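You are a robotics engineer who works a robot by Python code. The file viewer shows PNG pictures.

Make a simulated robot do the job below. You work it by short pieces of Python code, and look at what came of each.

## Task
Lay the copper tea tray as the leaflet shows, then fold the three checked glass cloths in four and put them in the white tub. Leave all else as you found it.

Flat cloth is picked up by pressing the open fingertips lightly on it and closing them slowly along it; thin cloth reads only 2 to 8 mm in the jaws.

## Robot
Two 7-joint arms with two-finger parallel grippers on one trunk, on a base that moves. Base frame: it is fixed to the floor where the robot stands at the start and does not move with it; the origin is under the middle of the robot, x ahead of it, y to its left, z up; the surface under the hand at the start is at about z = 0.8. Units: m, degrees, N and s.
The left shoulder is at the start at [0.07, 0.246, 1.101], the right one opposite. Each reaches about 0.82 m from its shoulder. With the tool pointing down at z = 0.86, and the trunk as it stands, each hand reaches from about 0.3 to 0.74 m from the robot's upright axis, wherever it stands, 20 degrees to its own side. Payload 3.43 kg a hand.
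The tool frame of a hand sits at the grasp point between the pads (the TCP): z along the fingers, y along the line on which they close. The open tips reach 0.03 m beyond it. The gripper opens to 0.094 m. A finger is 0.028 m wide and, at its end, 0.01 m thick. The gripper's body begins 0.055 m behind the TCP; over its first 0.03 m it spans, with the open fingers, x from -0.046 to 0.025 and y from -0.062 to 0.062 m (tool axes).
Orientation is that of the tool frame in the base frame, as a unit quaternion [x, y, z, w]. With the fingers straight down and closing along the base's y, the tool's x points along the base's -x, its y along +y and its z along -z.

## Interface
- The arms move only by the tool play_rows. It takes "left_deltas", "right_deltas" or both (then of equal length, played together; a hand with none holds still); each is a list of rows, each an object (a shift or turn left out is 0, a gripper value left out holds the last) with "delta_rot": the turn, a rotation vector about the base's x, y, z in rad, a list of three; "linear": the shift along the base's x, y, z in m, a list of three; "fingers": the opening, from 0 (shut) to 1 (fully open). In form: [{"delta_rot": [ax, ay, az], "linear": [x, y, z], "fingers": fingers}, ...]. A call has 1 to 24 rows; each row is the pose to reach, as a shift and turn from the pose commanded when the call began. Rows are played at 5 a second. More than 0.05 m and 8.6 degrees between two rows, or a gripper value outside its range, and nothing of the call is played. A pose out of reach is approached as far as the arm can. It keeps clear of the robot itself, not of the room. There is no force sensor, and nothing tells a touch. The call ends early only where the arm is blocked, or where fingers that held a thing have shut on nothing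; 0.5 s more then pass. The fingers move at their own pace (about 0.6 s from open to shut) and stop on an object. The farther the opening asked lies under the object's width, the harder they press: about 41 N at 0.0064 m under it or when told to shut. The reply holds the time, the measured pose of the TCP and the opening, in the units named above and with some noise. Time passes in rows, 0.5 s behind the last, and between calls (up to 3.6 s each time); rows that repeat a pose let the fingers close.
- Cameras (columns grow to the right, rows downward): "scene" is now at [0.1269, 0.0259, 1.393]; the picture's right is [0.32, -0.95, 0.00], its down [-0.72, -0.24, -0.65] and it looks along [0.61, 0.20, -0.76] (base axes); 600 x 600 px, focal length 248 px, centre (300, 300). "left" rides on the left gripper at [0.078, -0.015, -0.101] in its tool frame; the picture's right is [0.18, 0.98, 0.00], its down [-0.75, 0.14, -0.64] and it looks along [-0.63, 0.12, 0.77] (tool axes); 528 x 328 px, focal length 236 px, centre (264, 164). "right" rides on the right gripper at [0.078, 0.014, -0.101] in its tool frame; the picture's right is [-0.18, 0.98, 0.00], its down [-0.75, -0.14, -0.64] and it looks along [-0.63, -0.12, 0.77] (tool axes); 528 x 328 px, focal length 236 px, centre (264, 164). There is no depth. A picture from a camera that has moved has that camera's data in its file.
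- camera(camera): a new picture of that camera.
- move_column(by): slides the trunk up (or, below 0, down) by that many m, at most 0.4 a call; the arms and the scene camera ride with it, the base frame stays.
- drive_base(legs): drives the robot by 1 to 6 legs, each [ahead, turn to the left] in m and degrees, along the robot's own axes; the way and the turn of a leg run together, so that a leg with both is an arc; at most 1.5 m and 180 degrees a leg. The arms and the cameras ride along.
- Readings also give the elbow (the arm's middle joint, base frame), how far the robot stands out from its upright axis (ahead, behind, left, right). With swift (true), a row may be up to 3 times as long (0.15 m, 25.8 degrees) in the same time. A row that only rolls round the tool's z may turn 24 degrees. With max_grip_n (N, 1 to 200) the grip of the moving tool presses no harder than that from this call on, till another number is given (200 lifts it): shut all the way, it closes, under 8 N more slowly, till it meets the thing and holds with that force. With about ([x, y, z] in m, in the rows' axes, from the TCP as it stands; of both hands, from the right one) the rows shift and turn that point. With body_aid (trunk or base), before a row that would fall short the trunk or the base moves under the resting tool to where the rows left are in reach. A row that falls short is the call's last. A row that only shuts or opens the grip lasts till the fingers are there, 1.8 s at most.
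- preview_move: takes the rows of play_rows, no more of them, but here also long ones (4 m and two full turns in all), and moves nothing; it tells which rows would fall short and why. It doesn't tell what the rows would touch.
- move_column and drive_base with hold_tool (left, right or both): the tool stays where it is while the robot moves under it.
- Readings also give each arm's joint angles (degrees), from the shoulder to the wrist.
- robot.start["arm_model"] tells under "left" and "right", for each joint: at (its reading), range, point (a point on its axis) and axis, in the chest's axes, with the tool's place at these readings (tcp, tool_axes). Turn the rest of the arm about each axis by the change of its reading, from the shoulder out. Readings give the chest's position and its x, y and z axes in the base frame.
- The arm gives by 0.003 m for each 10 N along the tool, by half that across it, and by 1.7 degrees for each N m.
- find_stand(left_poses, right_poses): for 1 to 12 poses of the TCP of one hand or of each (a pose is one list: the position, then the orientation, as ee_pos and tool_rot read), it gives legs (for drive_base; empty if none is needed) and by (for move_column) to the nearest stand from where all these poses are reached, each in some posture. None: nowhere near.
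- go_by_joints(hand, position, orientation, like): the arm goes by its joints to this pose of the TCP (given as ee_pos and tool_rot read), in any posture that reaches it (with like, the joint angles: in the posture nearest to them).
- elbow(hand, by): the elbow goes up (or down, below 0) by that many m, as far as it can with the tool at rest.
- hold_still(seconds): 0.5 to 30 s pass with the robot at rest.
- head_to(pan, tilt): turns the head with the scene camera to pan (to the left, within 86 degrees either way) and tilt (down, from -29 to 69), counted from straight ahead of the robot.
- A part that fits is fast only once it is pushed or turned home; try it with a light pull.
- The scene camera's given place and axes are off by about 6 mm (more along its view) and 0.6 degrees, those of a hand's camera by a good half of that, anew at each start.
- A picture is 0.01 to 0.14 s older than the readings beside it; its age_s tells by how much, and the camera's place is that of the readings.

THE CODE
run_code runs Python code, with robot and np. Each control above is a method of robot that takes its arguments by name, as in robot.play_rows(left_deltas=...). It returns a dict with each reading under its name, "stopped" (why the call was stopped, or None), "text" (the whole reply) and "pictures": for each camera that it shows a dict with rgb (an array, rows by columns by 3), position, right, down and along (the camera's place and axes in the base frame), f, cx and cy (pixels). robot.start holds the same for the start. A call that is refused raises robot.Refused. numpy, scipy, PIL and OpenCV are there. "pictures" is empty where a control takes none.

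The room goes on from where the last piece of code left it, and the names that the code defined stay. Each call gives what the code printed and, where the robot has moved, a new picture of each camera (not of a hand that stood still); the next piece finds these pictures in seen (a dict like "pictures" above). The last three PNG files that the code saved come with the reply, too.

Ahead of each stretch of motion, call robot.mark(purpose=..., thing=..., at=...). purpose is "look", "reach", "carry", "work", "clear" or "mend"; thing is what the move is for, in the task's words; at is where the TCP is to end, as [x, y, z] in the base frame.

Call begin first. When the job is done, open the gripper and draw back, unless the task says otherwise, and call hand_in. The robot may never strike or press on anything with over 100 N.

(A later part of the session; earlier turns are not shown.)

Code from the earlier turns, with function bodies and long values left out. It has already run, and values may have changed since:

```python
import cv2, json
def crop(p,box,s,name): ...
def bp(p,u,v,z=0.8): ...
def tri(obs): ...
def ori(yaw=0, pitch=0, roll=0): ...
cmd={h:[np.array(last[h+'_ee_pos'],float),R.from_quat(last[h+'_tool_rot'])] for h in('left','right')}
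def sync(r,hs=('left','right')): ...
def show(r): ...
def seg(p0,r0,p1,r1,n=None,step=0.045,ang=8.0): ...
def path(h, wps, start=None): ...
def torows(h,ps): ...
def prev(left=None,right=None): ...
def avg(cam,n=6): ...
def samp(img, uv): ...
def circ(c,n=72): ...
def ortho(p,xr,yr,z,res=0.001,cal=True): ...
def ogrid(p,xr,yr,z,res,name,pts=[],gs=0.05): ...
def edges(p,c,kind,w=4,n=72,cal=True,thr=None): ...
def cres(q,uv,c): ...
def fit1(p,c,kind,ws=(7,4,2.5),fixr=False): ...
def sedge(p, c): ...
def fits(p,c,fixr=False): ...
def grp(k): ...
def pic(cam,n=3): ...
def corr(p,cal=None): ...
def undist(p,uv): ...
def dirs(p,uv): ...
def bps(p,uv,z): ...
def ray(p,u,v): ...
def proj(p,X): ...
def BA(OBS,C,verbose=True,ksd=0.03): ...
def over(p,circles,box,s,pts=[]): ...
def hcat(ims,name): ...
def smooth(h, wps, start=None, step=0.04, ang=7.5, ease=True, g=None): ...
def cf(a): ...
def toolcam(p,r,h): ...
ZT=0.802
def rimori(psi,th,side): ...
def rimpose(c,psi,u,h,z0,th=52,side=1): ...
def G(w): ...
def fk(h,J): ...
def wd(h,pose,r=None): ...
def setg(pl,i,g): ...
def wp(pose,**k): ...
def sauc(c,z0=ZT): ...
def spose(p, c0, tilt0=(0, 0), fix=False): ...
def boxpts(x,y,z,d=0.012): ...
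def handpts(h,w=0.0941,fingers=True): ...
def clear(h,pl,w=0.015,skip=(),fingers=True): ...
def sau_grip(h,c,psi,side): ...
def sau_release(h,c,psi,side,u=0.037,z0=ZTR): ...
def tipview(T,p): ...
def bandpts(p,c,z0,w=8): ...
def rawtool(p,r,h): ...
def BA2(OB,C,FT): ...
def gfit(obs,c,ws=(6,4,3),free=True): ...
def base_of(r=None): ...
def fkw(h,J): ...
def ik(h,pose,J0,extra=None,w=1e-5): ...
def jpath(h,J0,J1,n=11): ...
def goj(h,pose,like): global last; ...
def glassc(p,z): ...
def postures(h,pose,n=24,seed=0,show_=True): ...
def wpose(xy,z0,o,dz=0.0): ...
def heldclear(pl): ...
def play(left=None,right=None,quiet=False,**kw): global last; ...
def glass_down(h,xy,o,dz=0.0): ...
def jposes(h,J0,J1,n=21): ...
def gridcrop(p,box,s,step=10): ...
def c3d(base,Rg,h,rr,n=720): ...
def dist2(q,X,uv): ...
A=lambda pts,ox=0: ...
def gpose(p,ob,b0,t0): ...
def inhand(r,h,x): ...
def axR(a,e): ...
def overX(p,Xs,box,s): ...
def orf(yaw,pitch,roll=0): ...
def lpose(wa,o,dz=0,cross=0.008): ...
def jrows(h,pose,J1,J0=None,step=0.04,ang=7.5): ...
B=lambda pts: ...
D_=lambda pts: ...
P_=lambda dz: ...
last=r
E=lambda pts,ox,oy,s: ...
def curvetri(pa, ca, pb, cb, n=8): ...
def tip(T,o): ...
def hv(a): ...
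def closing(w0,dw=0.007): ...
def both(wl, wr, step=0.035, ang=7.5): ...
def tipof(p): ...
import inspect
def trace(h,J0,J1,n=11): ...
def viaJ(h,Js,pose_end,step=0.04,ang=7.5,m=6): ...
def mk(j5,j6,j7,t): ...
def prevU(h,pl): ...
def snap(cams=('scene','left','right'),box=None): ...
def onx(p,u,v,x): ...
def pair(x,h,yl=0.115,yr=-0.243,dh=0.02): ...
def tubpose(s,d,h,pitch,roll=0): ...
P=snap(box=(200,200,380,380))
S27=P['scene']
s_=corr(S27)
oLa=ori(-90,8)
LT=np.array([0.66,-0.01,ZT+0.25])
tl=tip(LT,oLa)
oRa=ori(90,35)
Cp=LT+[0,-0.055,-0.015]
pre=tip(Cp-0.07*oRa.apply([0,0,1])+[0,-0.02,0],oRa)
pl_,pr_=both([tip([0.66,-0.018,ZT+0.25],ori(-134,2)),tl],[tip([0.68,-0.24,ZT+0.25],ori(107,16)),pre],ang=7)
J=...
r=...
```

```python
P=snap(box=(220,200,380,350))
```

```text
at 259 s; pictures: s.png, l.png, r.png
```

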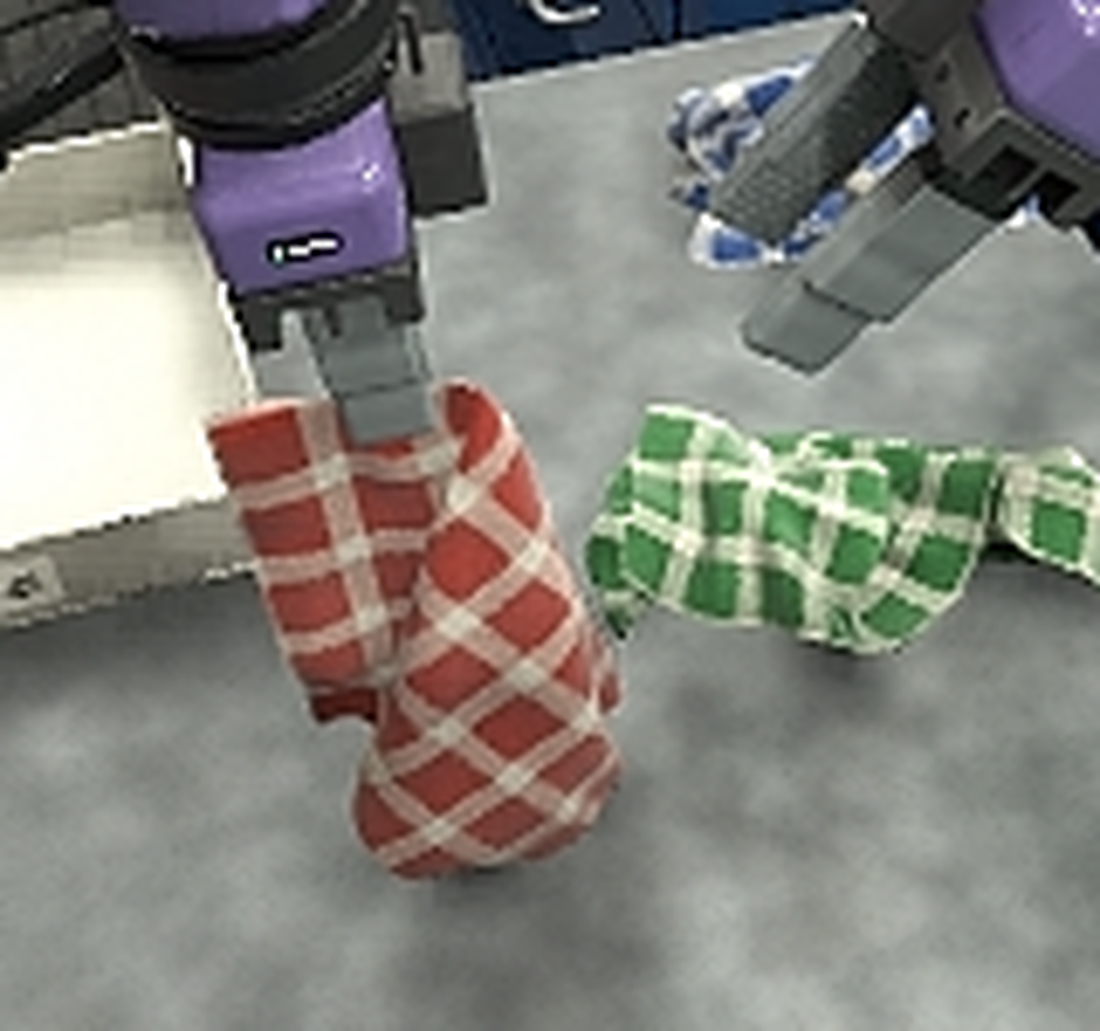

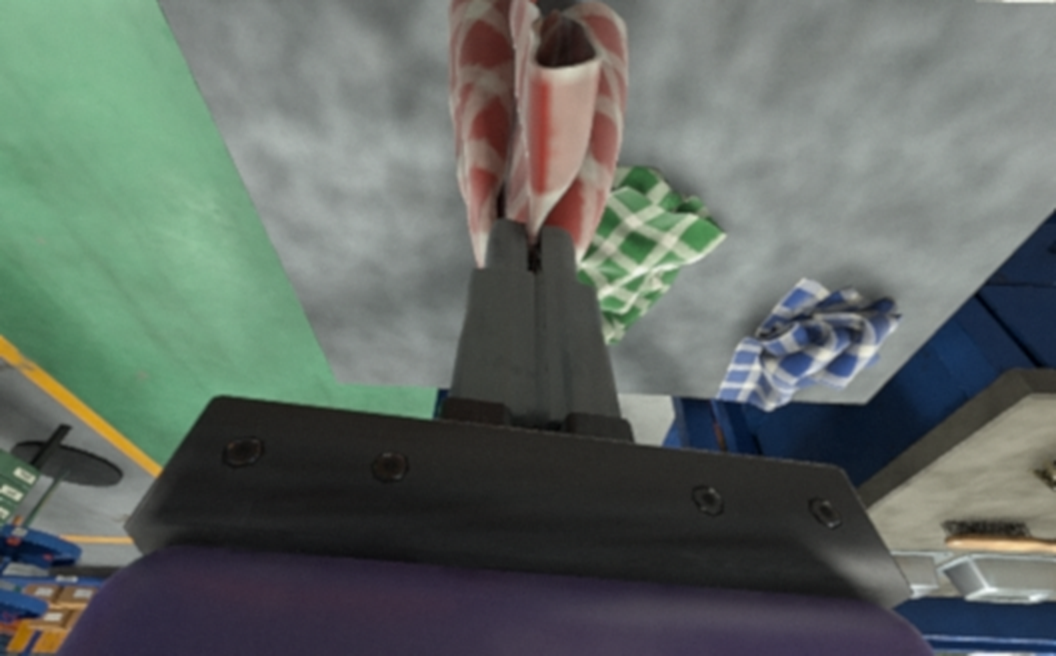

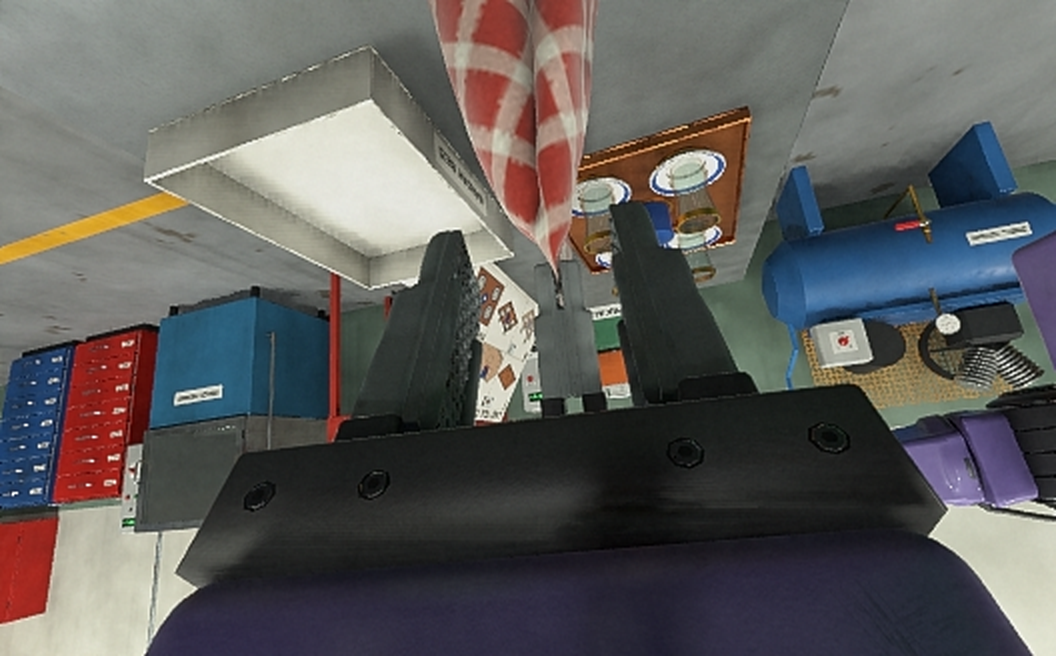

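```python
S28=P['scene']; R34=P['right']; L45=P['left']; s_=corr(S28); r_=corr(R34)
ims=[gridcrop(S28,(245,235,320,330),9), gridcrop(R34,(220,0,320,160),5.3), gridcrop(L45,(215,0,325,140),6)]
def rayod(p,u,v):
    d=ray(p,u,v)
    return d if isinstance(d,tuple) else (np.array(p['position']),d)
o,d=rayod(r_,270.5,102.5); d=d/np.linalg.norm(d)
for t in np.arange(0.18,0.26,0.01):
    X=o+d*t; uv=proj(s_,X); print(round(t,2),X.round(3),np.round(uv,1),np.linalg.norm(X-(LT+[0,0,0.012])).round(3))
    cv2.circle(ims[0],(int((uv[0]-245)*9),int((uv[1]-235)*9)),3,(0,255,255),-1)
hcat(ims,'a.png')
```

```text
0.18 [ 0.658 -0.111  1.067] [322.9 251.3] 0.101
0.19 [ 0.659 -0.102  1.062] [318.8 253.1] 0.092
0.2 [ 0.659 -0.093  1.057] [314.7 254.9] 0.084
0.21 [ 0.66  -0.085  1.052] [310.7 256.6] 0.076
0.22 [ 0.66  -0.076  1.048] [306.8 258.4] 0.068
0.23 [ 0.661 -0.067  1.043] [302.9 260. ] 0.061
0.24 [ 0.661 -0.059  1.038] [299.1 261.7] 0.055
0.25 [ 0.662 -0.05   1.033] [295.4 263.4] 0.051
0.26 [ 0.662 -0.041  1.028] [291.6 265. ] 0.048
at 259 s; pictures: a.png
```

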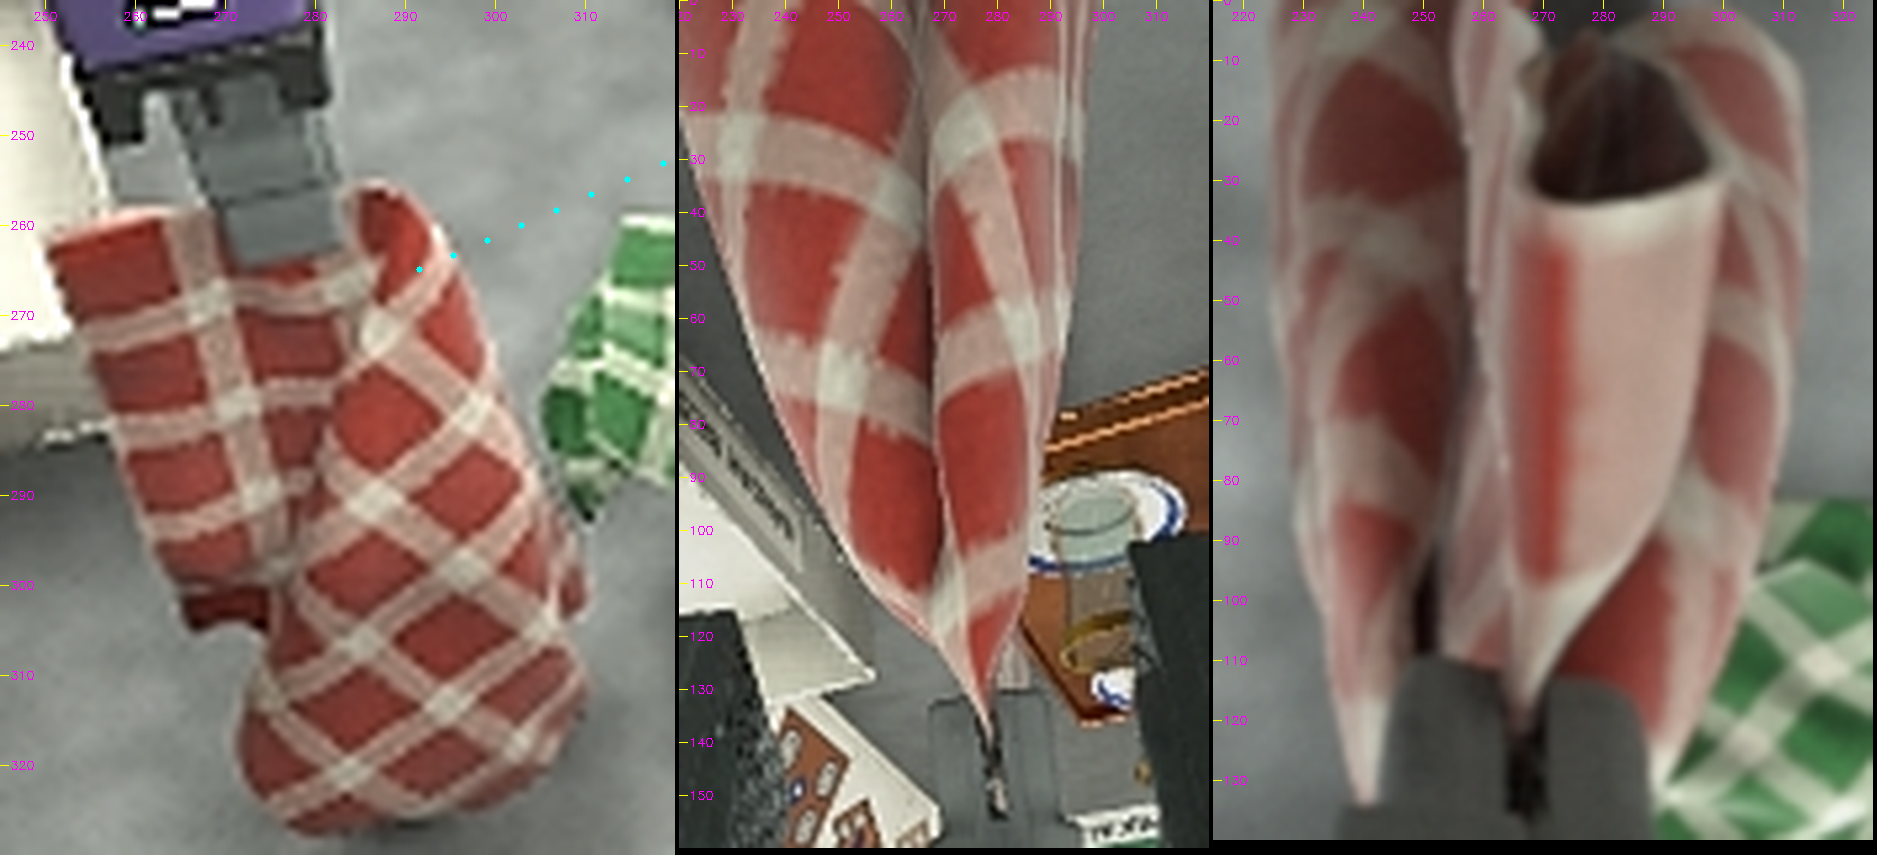

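```python
oD=ori(-118,0)
WL=[tip([0.63,-0.07,ZT+0.305],ori(-105,3)),tip([0.605,-0.105,ZT+0.30],oD)]
trr=tip([0.60,-0.33,ZT+0.17],ori(90,0))
WR=[tip([0.64,-0.26,ZT+0.27],ori(90,15)),trr]
a,b=both(WL,WR)
D=[tip([0.595,-0.04,ZT+0.245],oD),tip([0.575,0.09,ZT+0.11],oD),tip([0.565,0.165,ZT+0.03],oD)]
a2=smooth('left',D,start=WL[-1],step=0.025)
r=prev(left=a+a2,right=b); print(len(a),len(a2)); clear('left',a+a2)
J=last['left_joint angles']
for w in WL+D:
    J,e=ik('left',w,J); print(J.round(0),round(e,4),fkw('left',J)[2][3].round(3))
```

```text
every row is in reach
9 17
left clear {} wd 0.374 0.53 n 26
[ 102.    6.   98.   78.  -37. -122.   11.] 0.0 [0.513 0.247 1.259]
[ 102.   -1.   98.   76.  -37. -125.    4.] 0.0 [0.511 0.211 1.257]
[  94.   13.   97.   94.  -44. -121.    5.] 0.0 [0.517 0.283 1.221]
[  76.   39.   93.  116.  -67. -109.   -7.] 0.0 [0.465 0.407 1.14 ]
[ 66.  52.  91. 118. -82. -97. -21.] 0.0 [0.412 0.457 1.114]
at 259 s; pictures: scene
```

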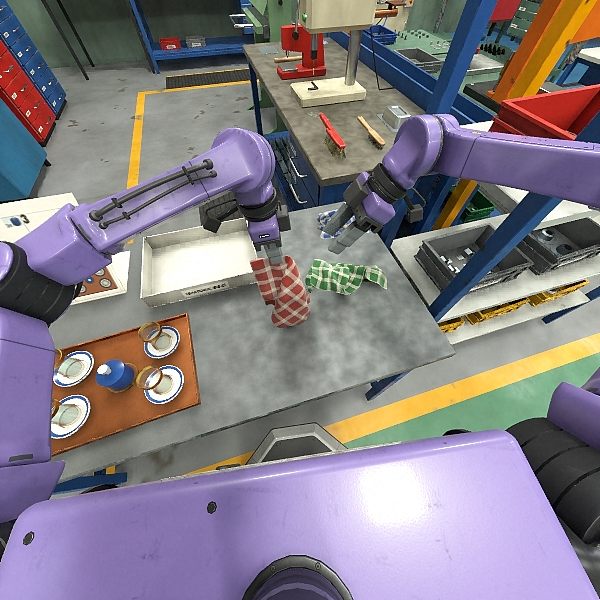

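```python
robot.mark(purpose='mend',thing='red checked glass cloth',at=[float(x) for x in WL[-1][0]])
r=play(left=a,right=b)
```

```text
t 261.4 stopped None
  left [0.605, -0.1056, 1.132] err [ 0.     -0.0006  0.    ] 0.0deg w 0.0025 J [101.6, -1.3, 98.1, 75.7, -36.7, -124.9, 4.4] el [0.511, 0.211, 1.258]
  right [0.6001, -0.3299, 1.0022] err [0.0001 0.0001 0.0002] 0.2deg w 0.0437 J [149.4, 60.3, 20.5, 116.8, 85.4, 79.6, 103.7] el [0.332, -0.493, 1.312]
at 261 s; pictures: scene, right, left
```

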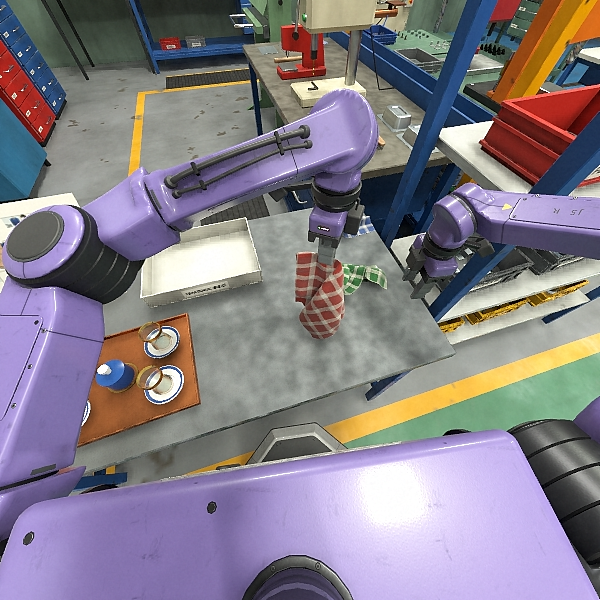

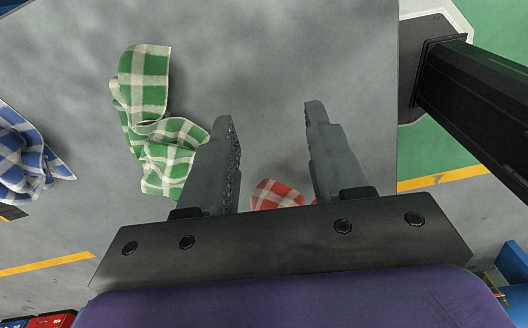

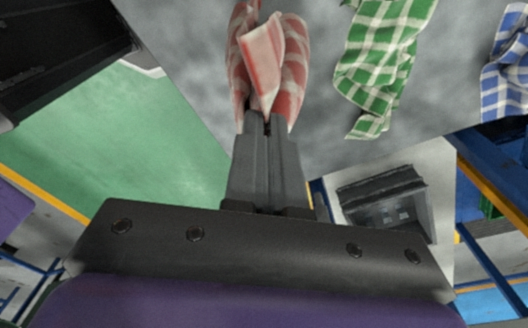

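```python
P=snap(box=(250,190,410,360))
```

```text
at 263 s; pictures: s.png, l.png, r.png
```

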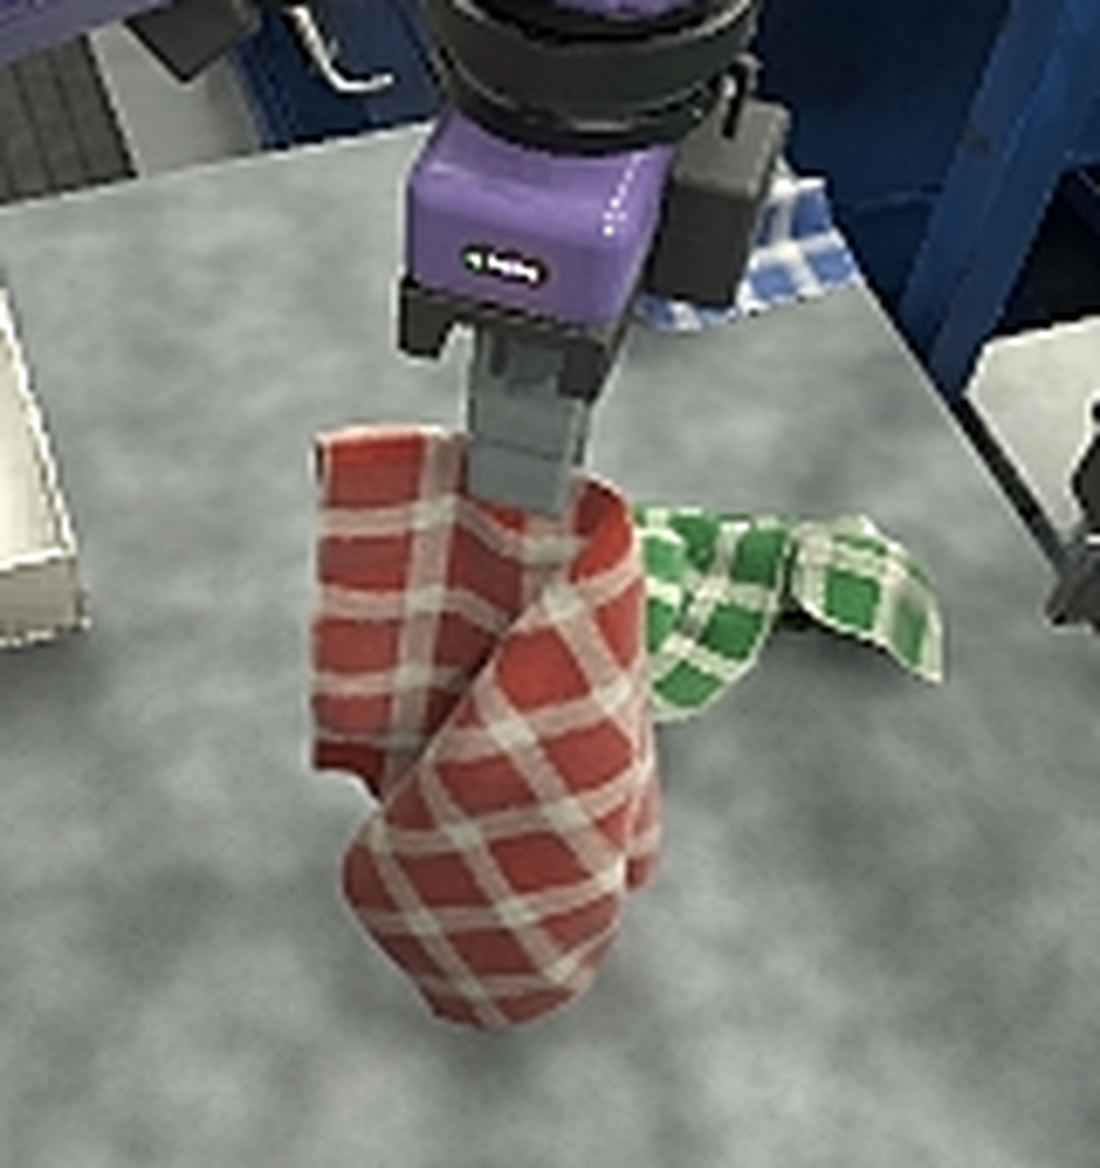

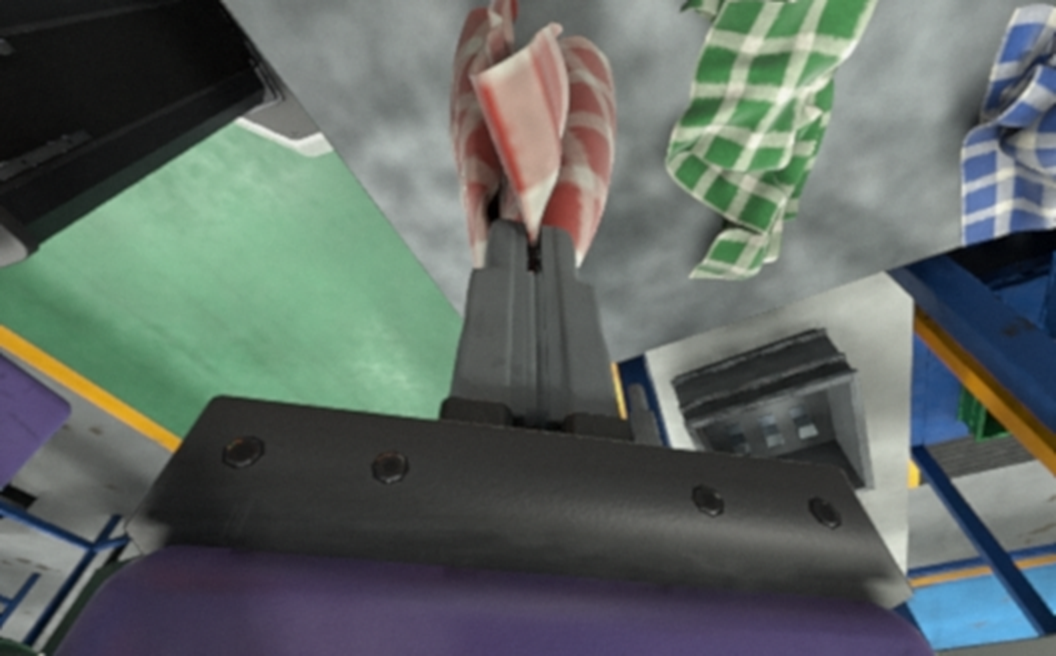

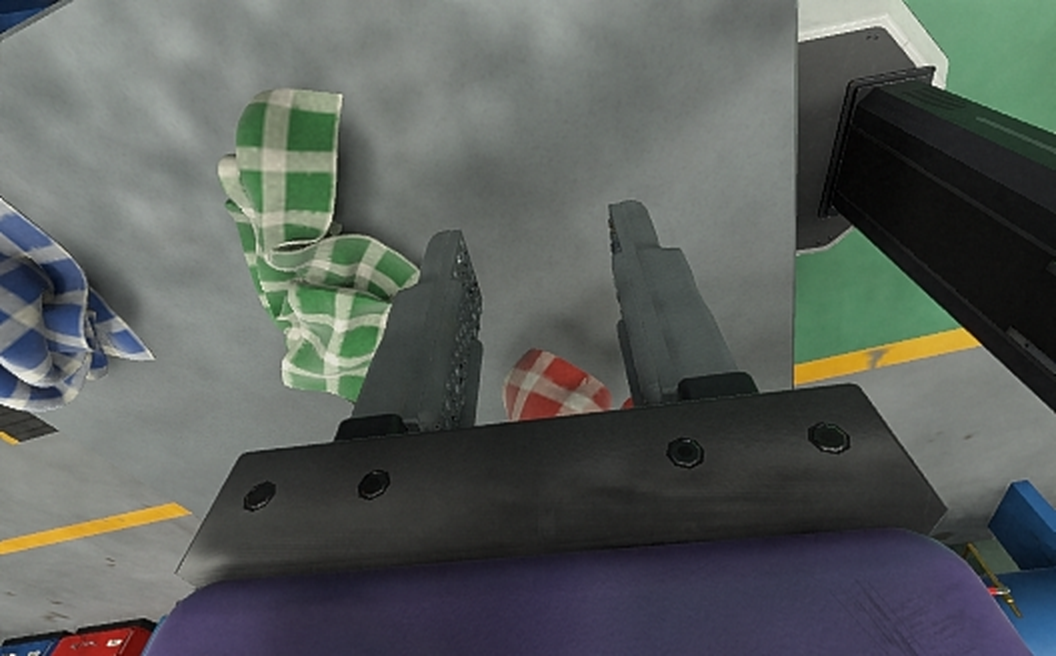

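```python
RB5=P['right']; LB5=P['left']
robot.mark(purpose='mend',thing='red checked glass cloth',at=[float(x) for x in D[-1][0]])
r=play(left=a2)
P=snap(box=(200,270,380,400))
```

```text
t 267.2 stopped None
  left [0.5646, 0.164, 0.8626] err [-0.0004 -0.001   0.0006] 0.1deg w 0.0025 J [62.1, 52.2, 95.3, 118.2, -82.0, -100.1, -20.6] el [0.408, 0.457, 1.103]
  right [0.6002, -0.3301, 1.0022] err [ 0.0002 -0.0001  0.0002] 0.2deg w 0.0437 J [149.4, 60.2, 20.5, 116.8, 85.4, 79.7, 103.7] el [0.332, -0.492, 1.312]
at 267 s; pictures: scene, left, s.png, l.png, r.png
```

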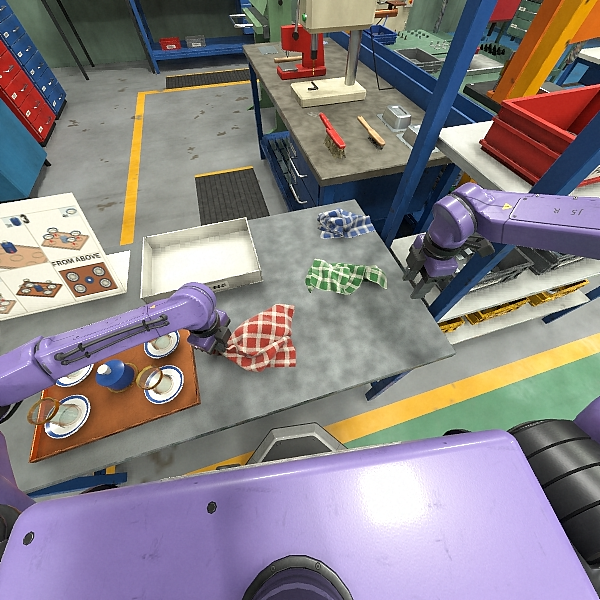

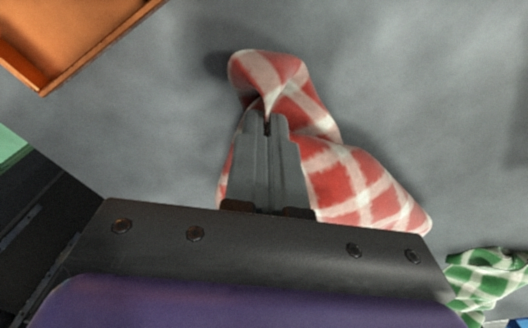

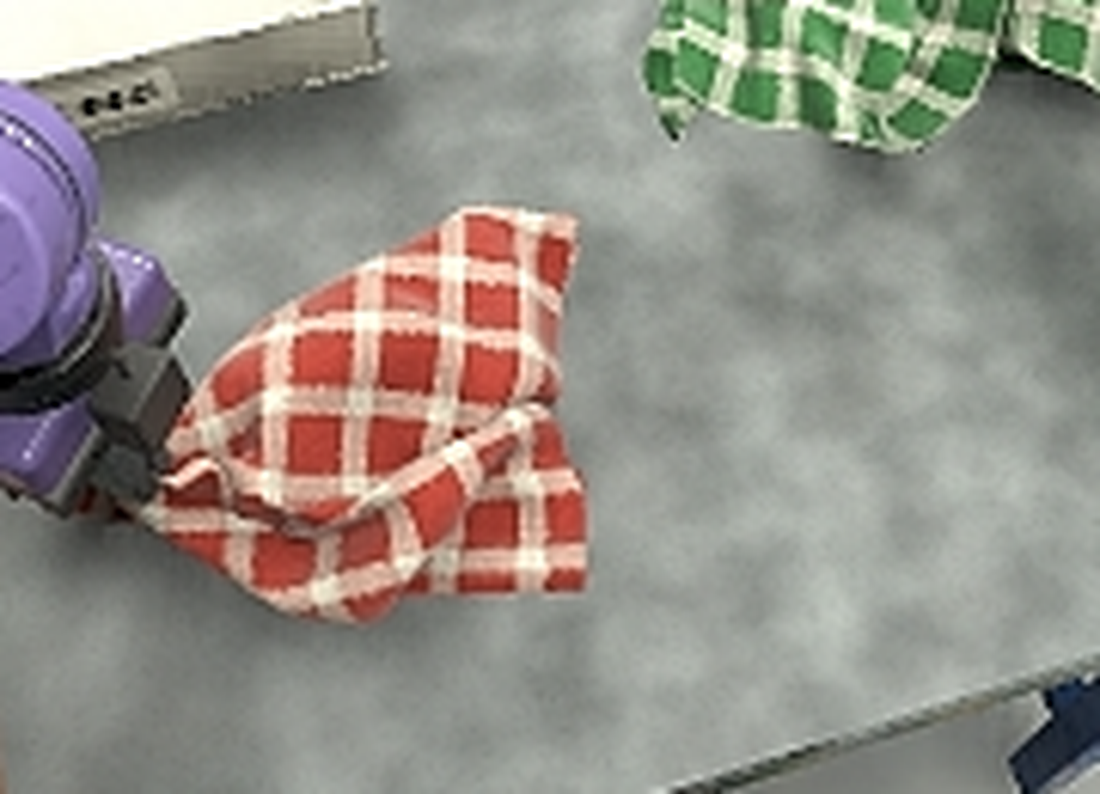

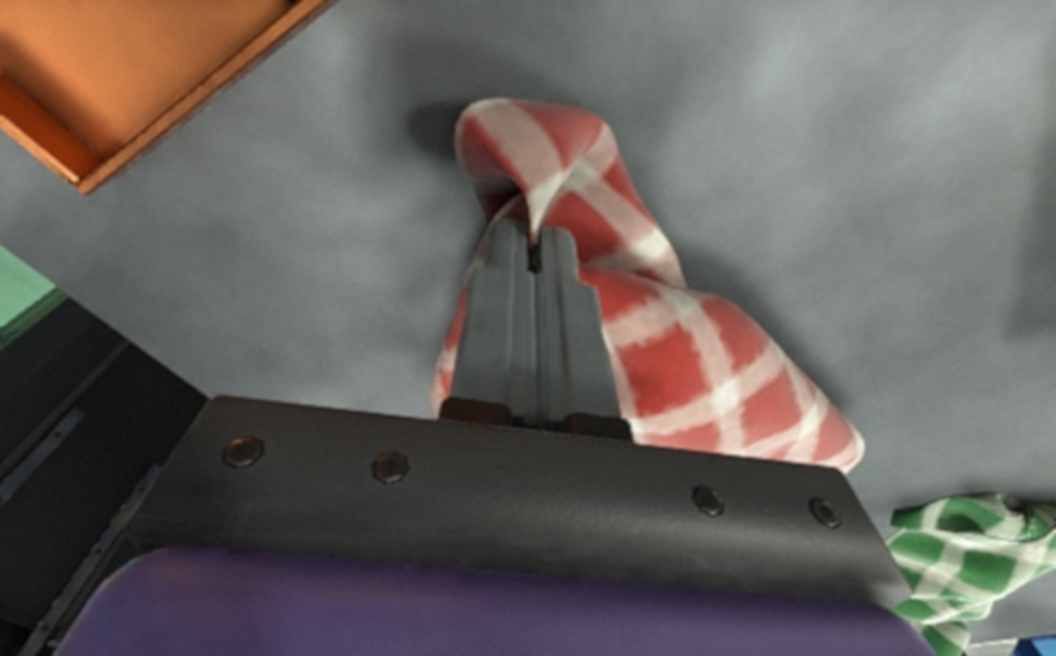

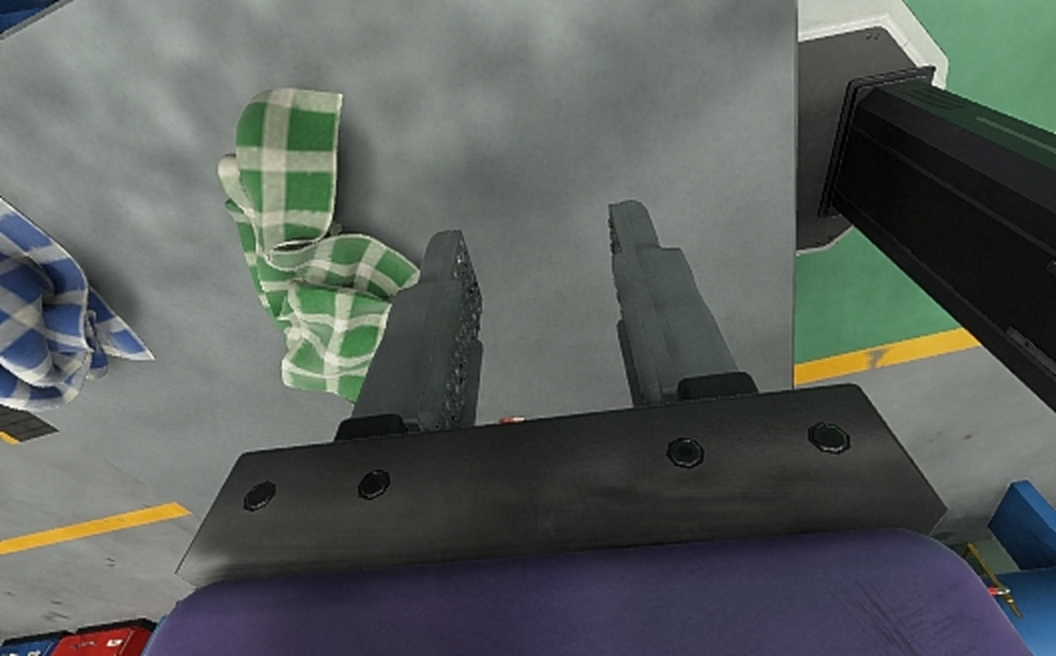

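```python
S29=pic('scene',8); s_=corr(S29)
ogrid(s_,(0.44,0.76),(-0.12,0.2),0.804,0.0003,'a.png')
for uv in[(578,214),(587,592)]: print(bp(s_,uv[0]/6.111+200,uv[1]/6.111+270,0.803).round(3))
```

```text
[ 0.688 -0.047  0.803]
[ 0.493 -0.027  0.803]
at 267 s; pictures: a.png
```

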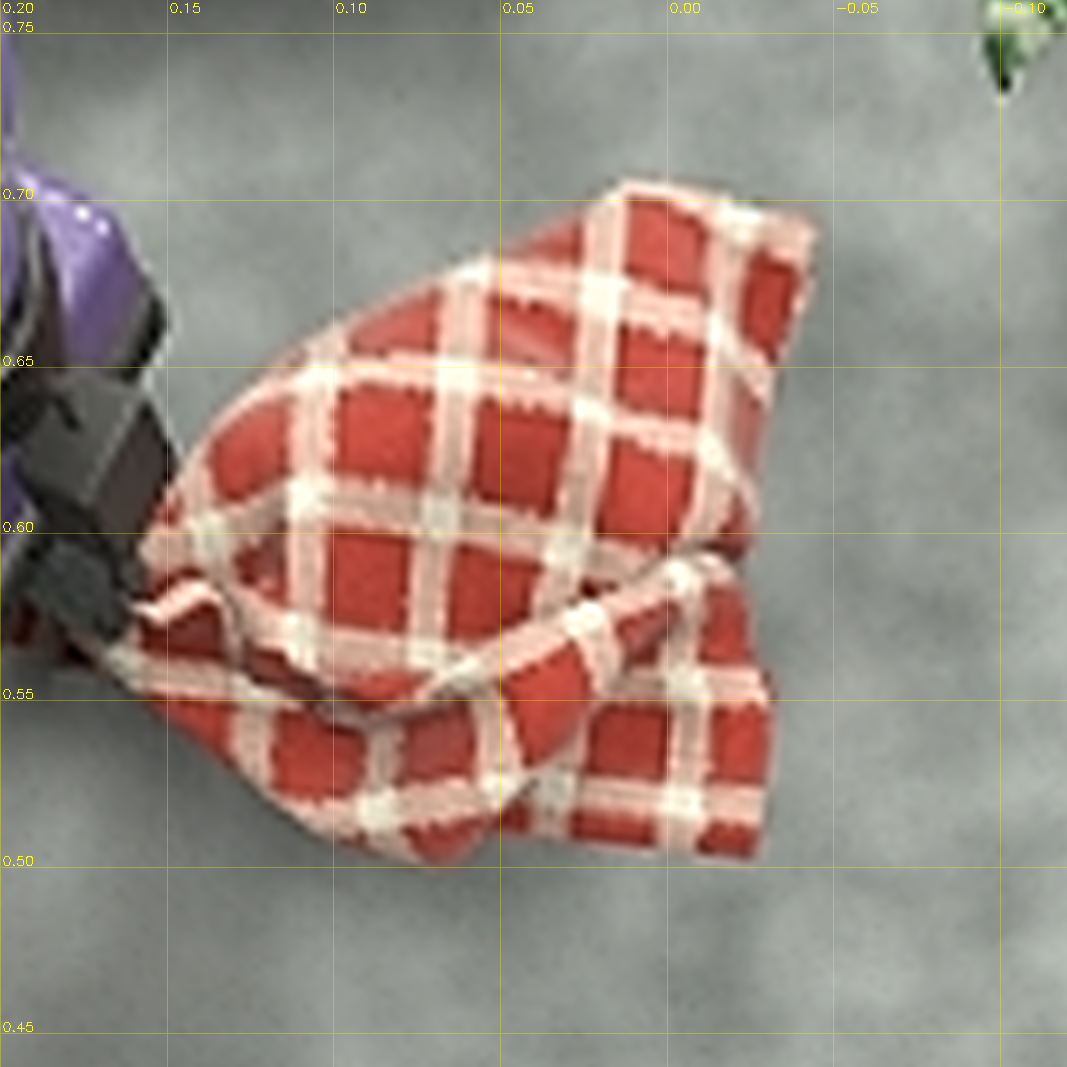

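```python
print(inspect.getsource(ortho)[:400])
pL,oD_=cmd['left']
oN=ori(-6,0); oF=ori(168,0)
tl=tip([0.507,-0.012,ZT+0.09],oN); tr=tip([0.677,-0.03,ZT+0.09],oF)
l0=[(pL,oD_,G(0.015)),(pL+[0,0,0.003],oD_,G(0.03))]
l1=smooth('left',[(pL+[0,-0.005,0.055],ori(-110,0)),tip([0.53,0.07,ZT+0.11],ori(-55,0)),tl],start=(pL+[0,0,0.003],oD_),g=G(0.03),ang=8)
l1=setg(l1,4,G(0.04))
r1=smooth('right',[tip([0.665,-0.16,ZT+0.14],ori(130,0)),tr],g=G(0.038),step=0.03,ang=6)
r=prev(left=l0+l1,right=r1); clear('left',l0+l1); print(len(l1),len(r1))
for h,t in(('left',tl),('right',tr)):
    J,e=ik(h,t,last[h+'_joint angles']); print(J.round(0),e,fkw(h,J)[2][3].round(3))
if 'every row' in r['text']:
    robot.mark(purpose='reach',thing='red checked glass cloth',at=[float(x) for x in tl[0]])
    r=play(left=l0+l1,right=r1)
    P=snap(box=(200,270,380,400))
```

```text
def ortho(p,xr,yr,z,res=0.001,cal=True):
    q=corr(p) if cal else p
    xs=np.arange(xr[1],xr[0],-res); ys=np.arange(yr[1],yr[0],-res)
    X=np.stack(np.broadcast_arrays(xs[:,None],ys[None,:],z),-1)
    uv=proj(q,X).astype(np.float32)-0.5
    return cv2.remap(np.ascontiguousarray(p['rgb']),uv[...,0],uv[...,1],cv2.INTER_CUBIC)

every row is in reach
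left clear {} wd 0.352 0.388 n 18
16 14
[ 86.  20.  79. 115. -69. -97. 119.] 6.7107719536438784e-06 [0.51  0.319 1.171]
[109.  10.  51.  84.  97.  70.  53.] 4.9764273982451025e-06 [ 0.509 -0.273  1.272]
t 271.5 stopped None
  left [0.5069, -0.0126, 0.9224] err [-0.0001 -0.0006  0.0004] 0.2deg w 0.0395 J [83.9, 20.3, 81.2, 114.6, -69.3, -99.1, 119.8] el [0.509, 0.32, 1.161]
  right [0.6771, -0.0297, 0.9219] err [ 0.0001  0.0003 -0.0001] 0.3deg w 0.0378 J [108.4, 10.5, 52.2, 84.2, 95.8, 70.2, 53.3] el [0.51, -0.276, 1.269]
at 271 s; pictures: scene, right, left, s.png, l.png, r.png
```

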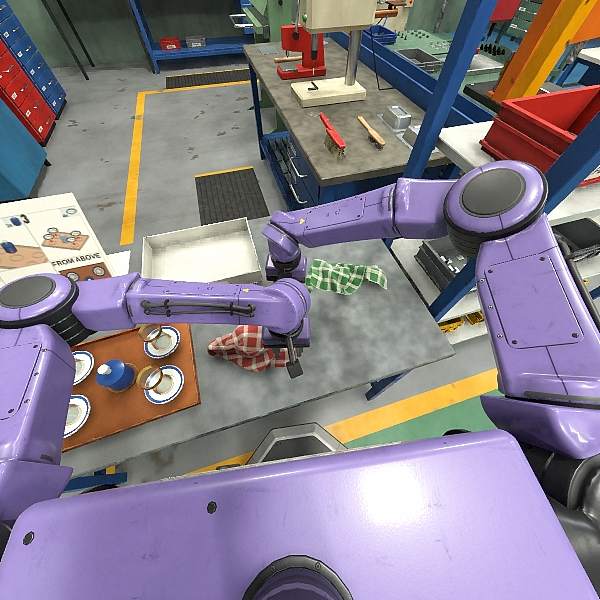

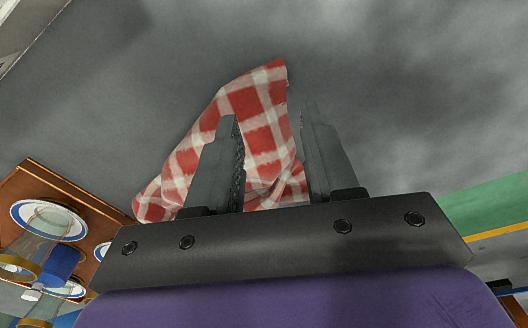

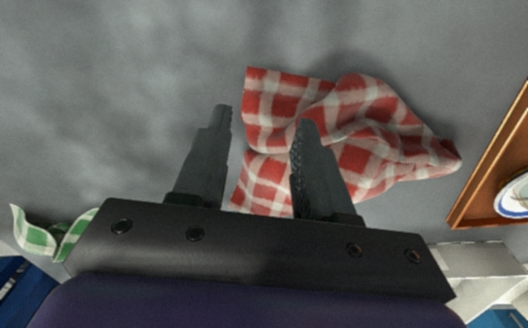

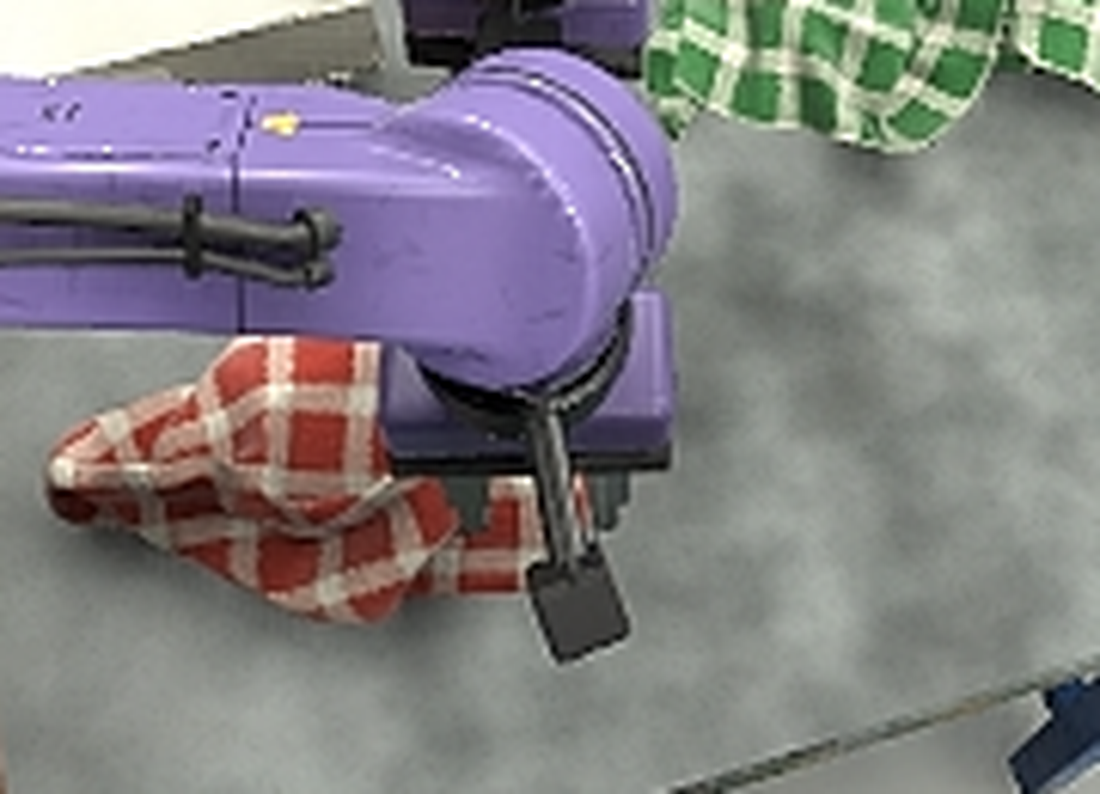

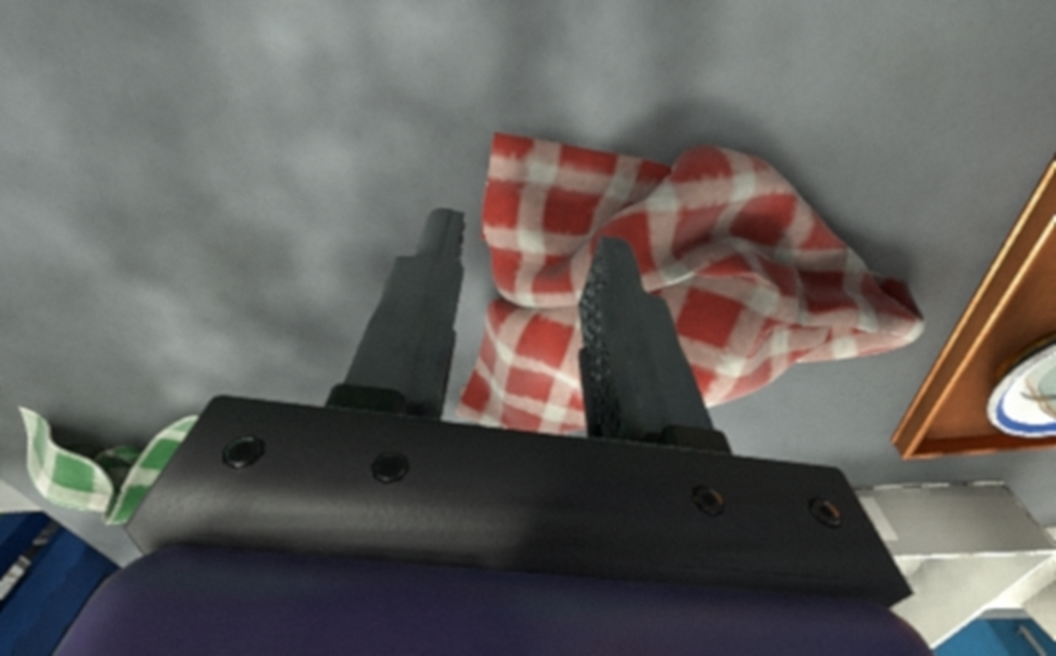

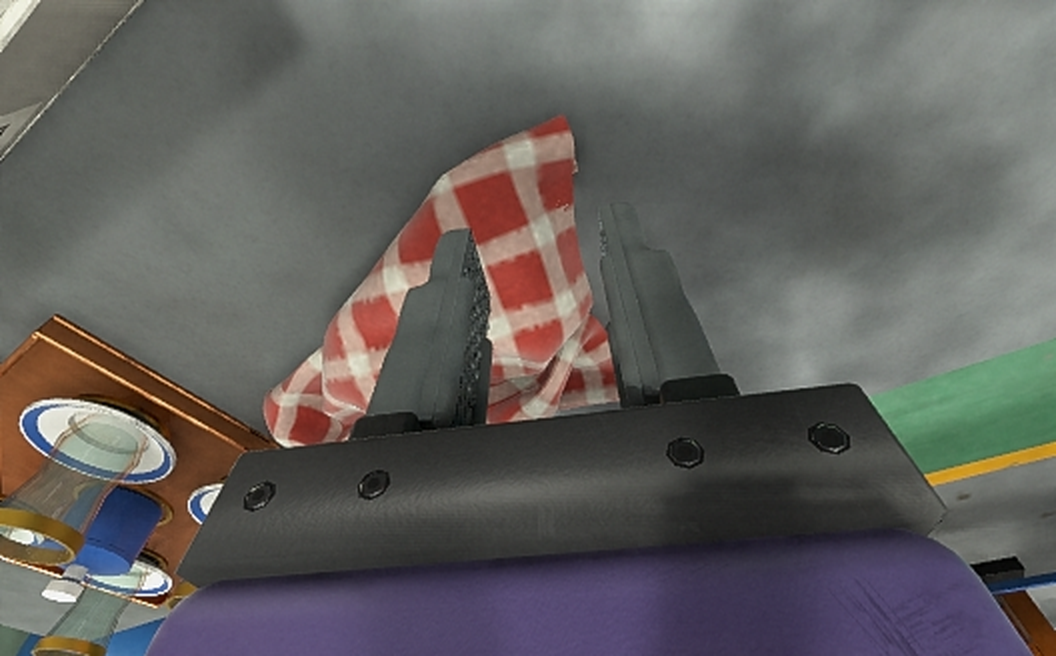

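```python
R35=pic('right',8); L46=pic('left',8)
hcat([gridcrop(R35,(190,45,320,200),6),gridcrop(L46,(215,55,360,220),5.6)],'a.png')
ogrid(L46,(0.46,0.62),(-0.07,0.11),0.803,0.0002,'b.png',gs=0.02)
ogrid(R35,(0.58,0.74),(-0.08,0.1),0.803,0.0002,'c.png',gs=0.02)
```

```text
at 271 s; pictures: a.png, b.png, c.png
```

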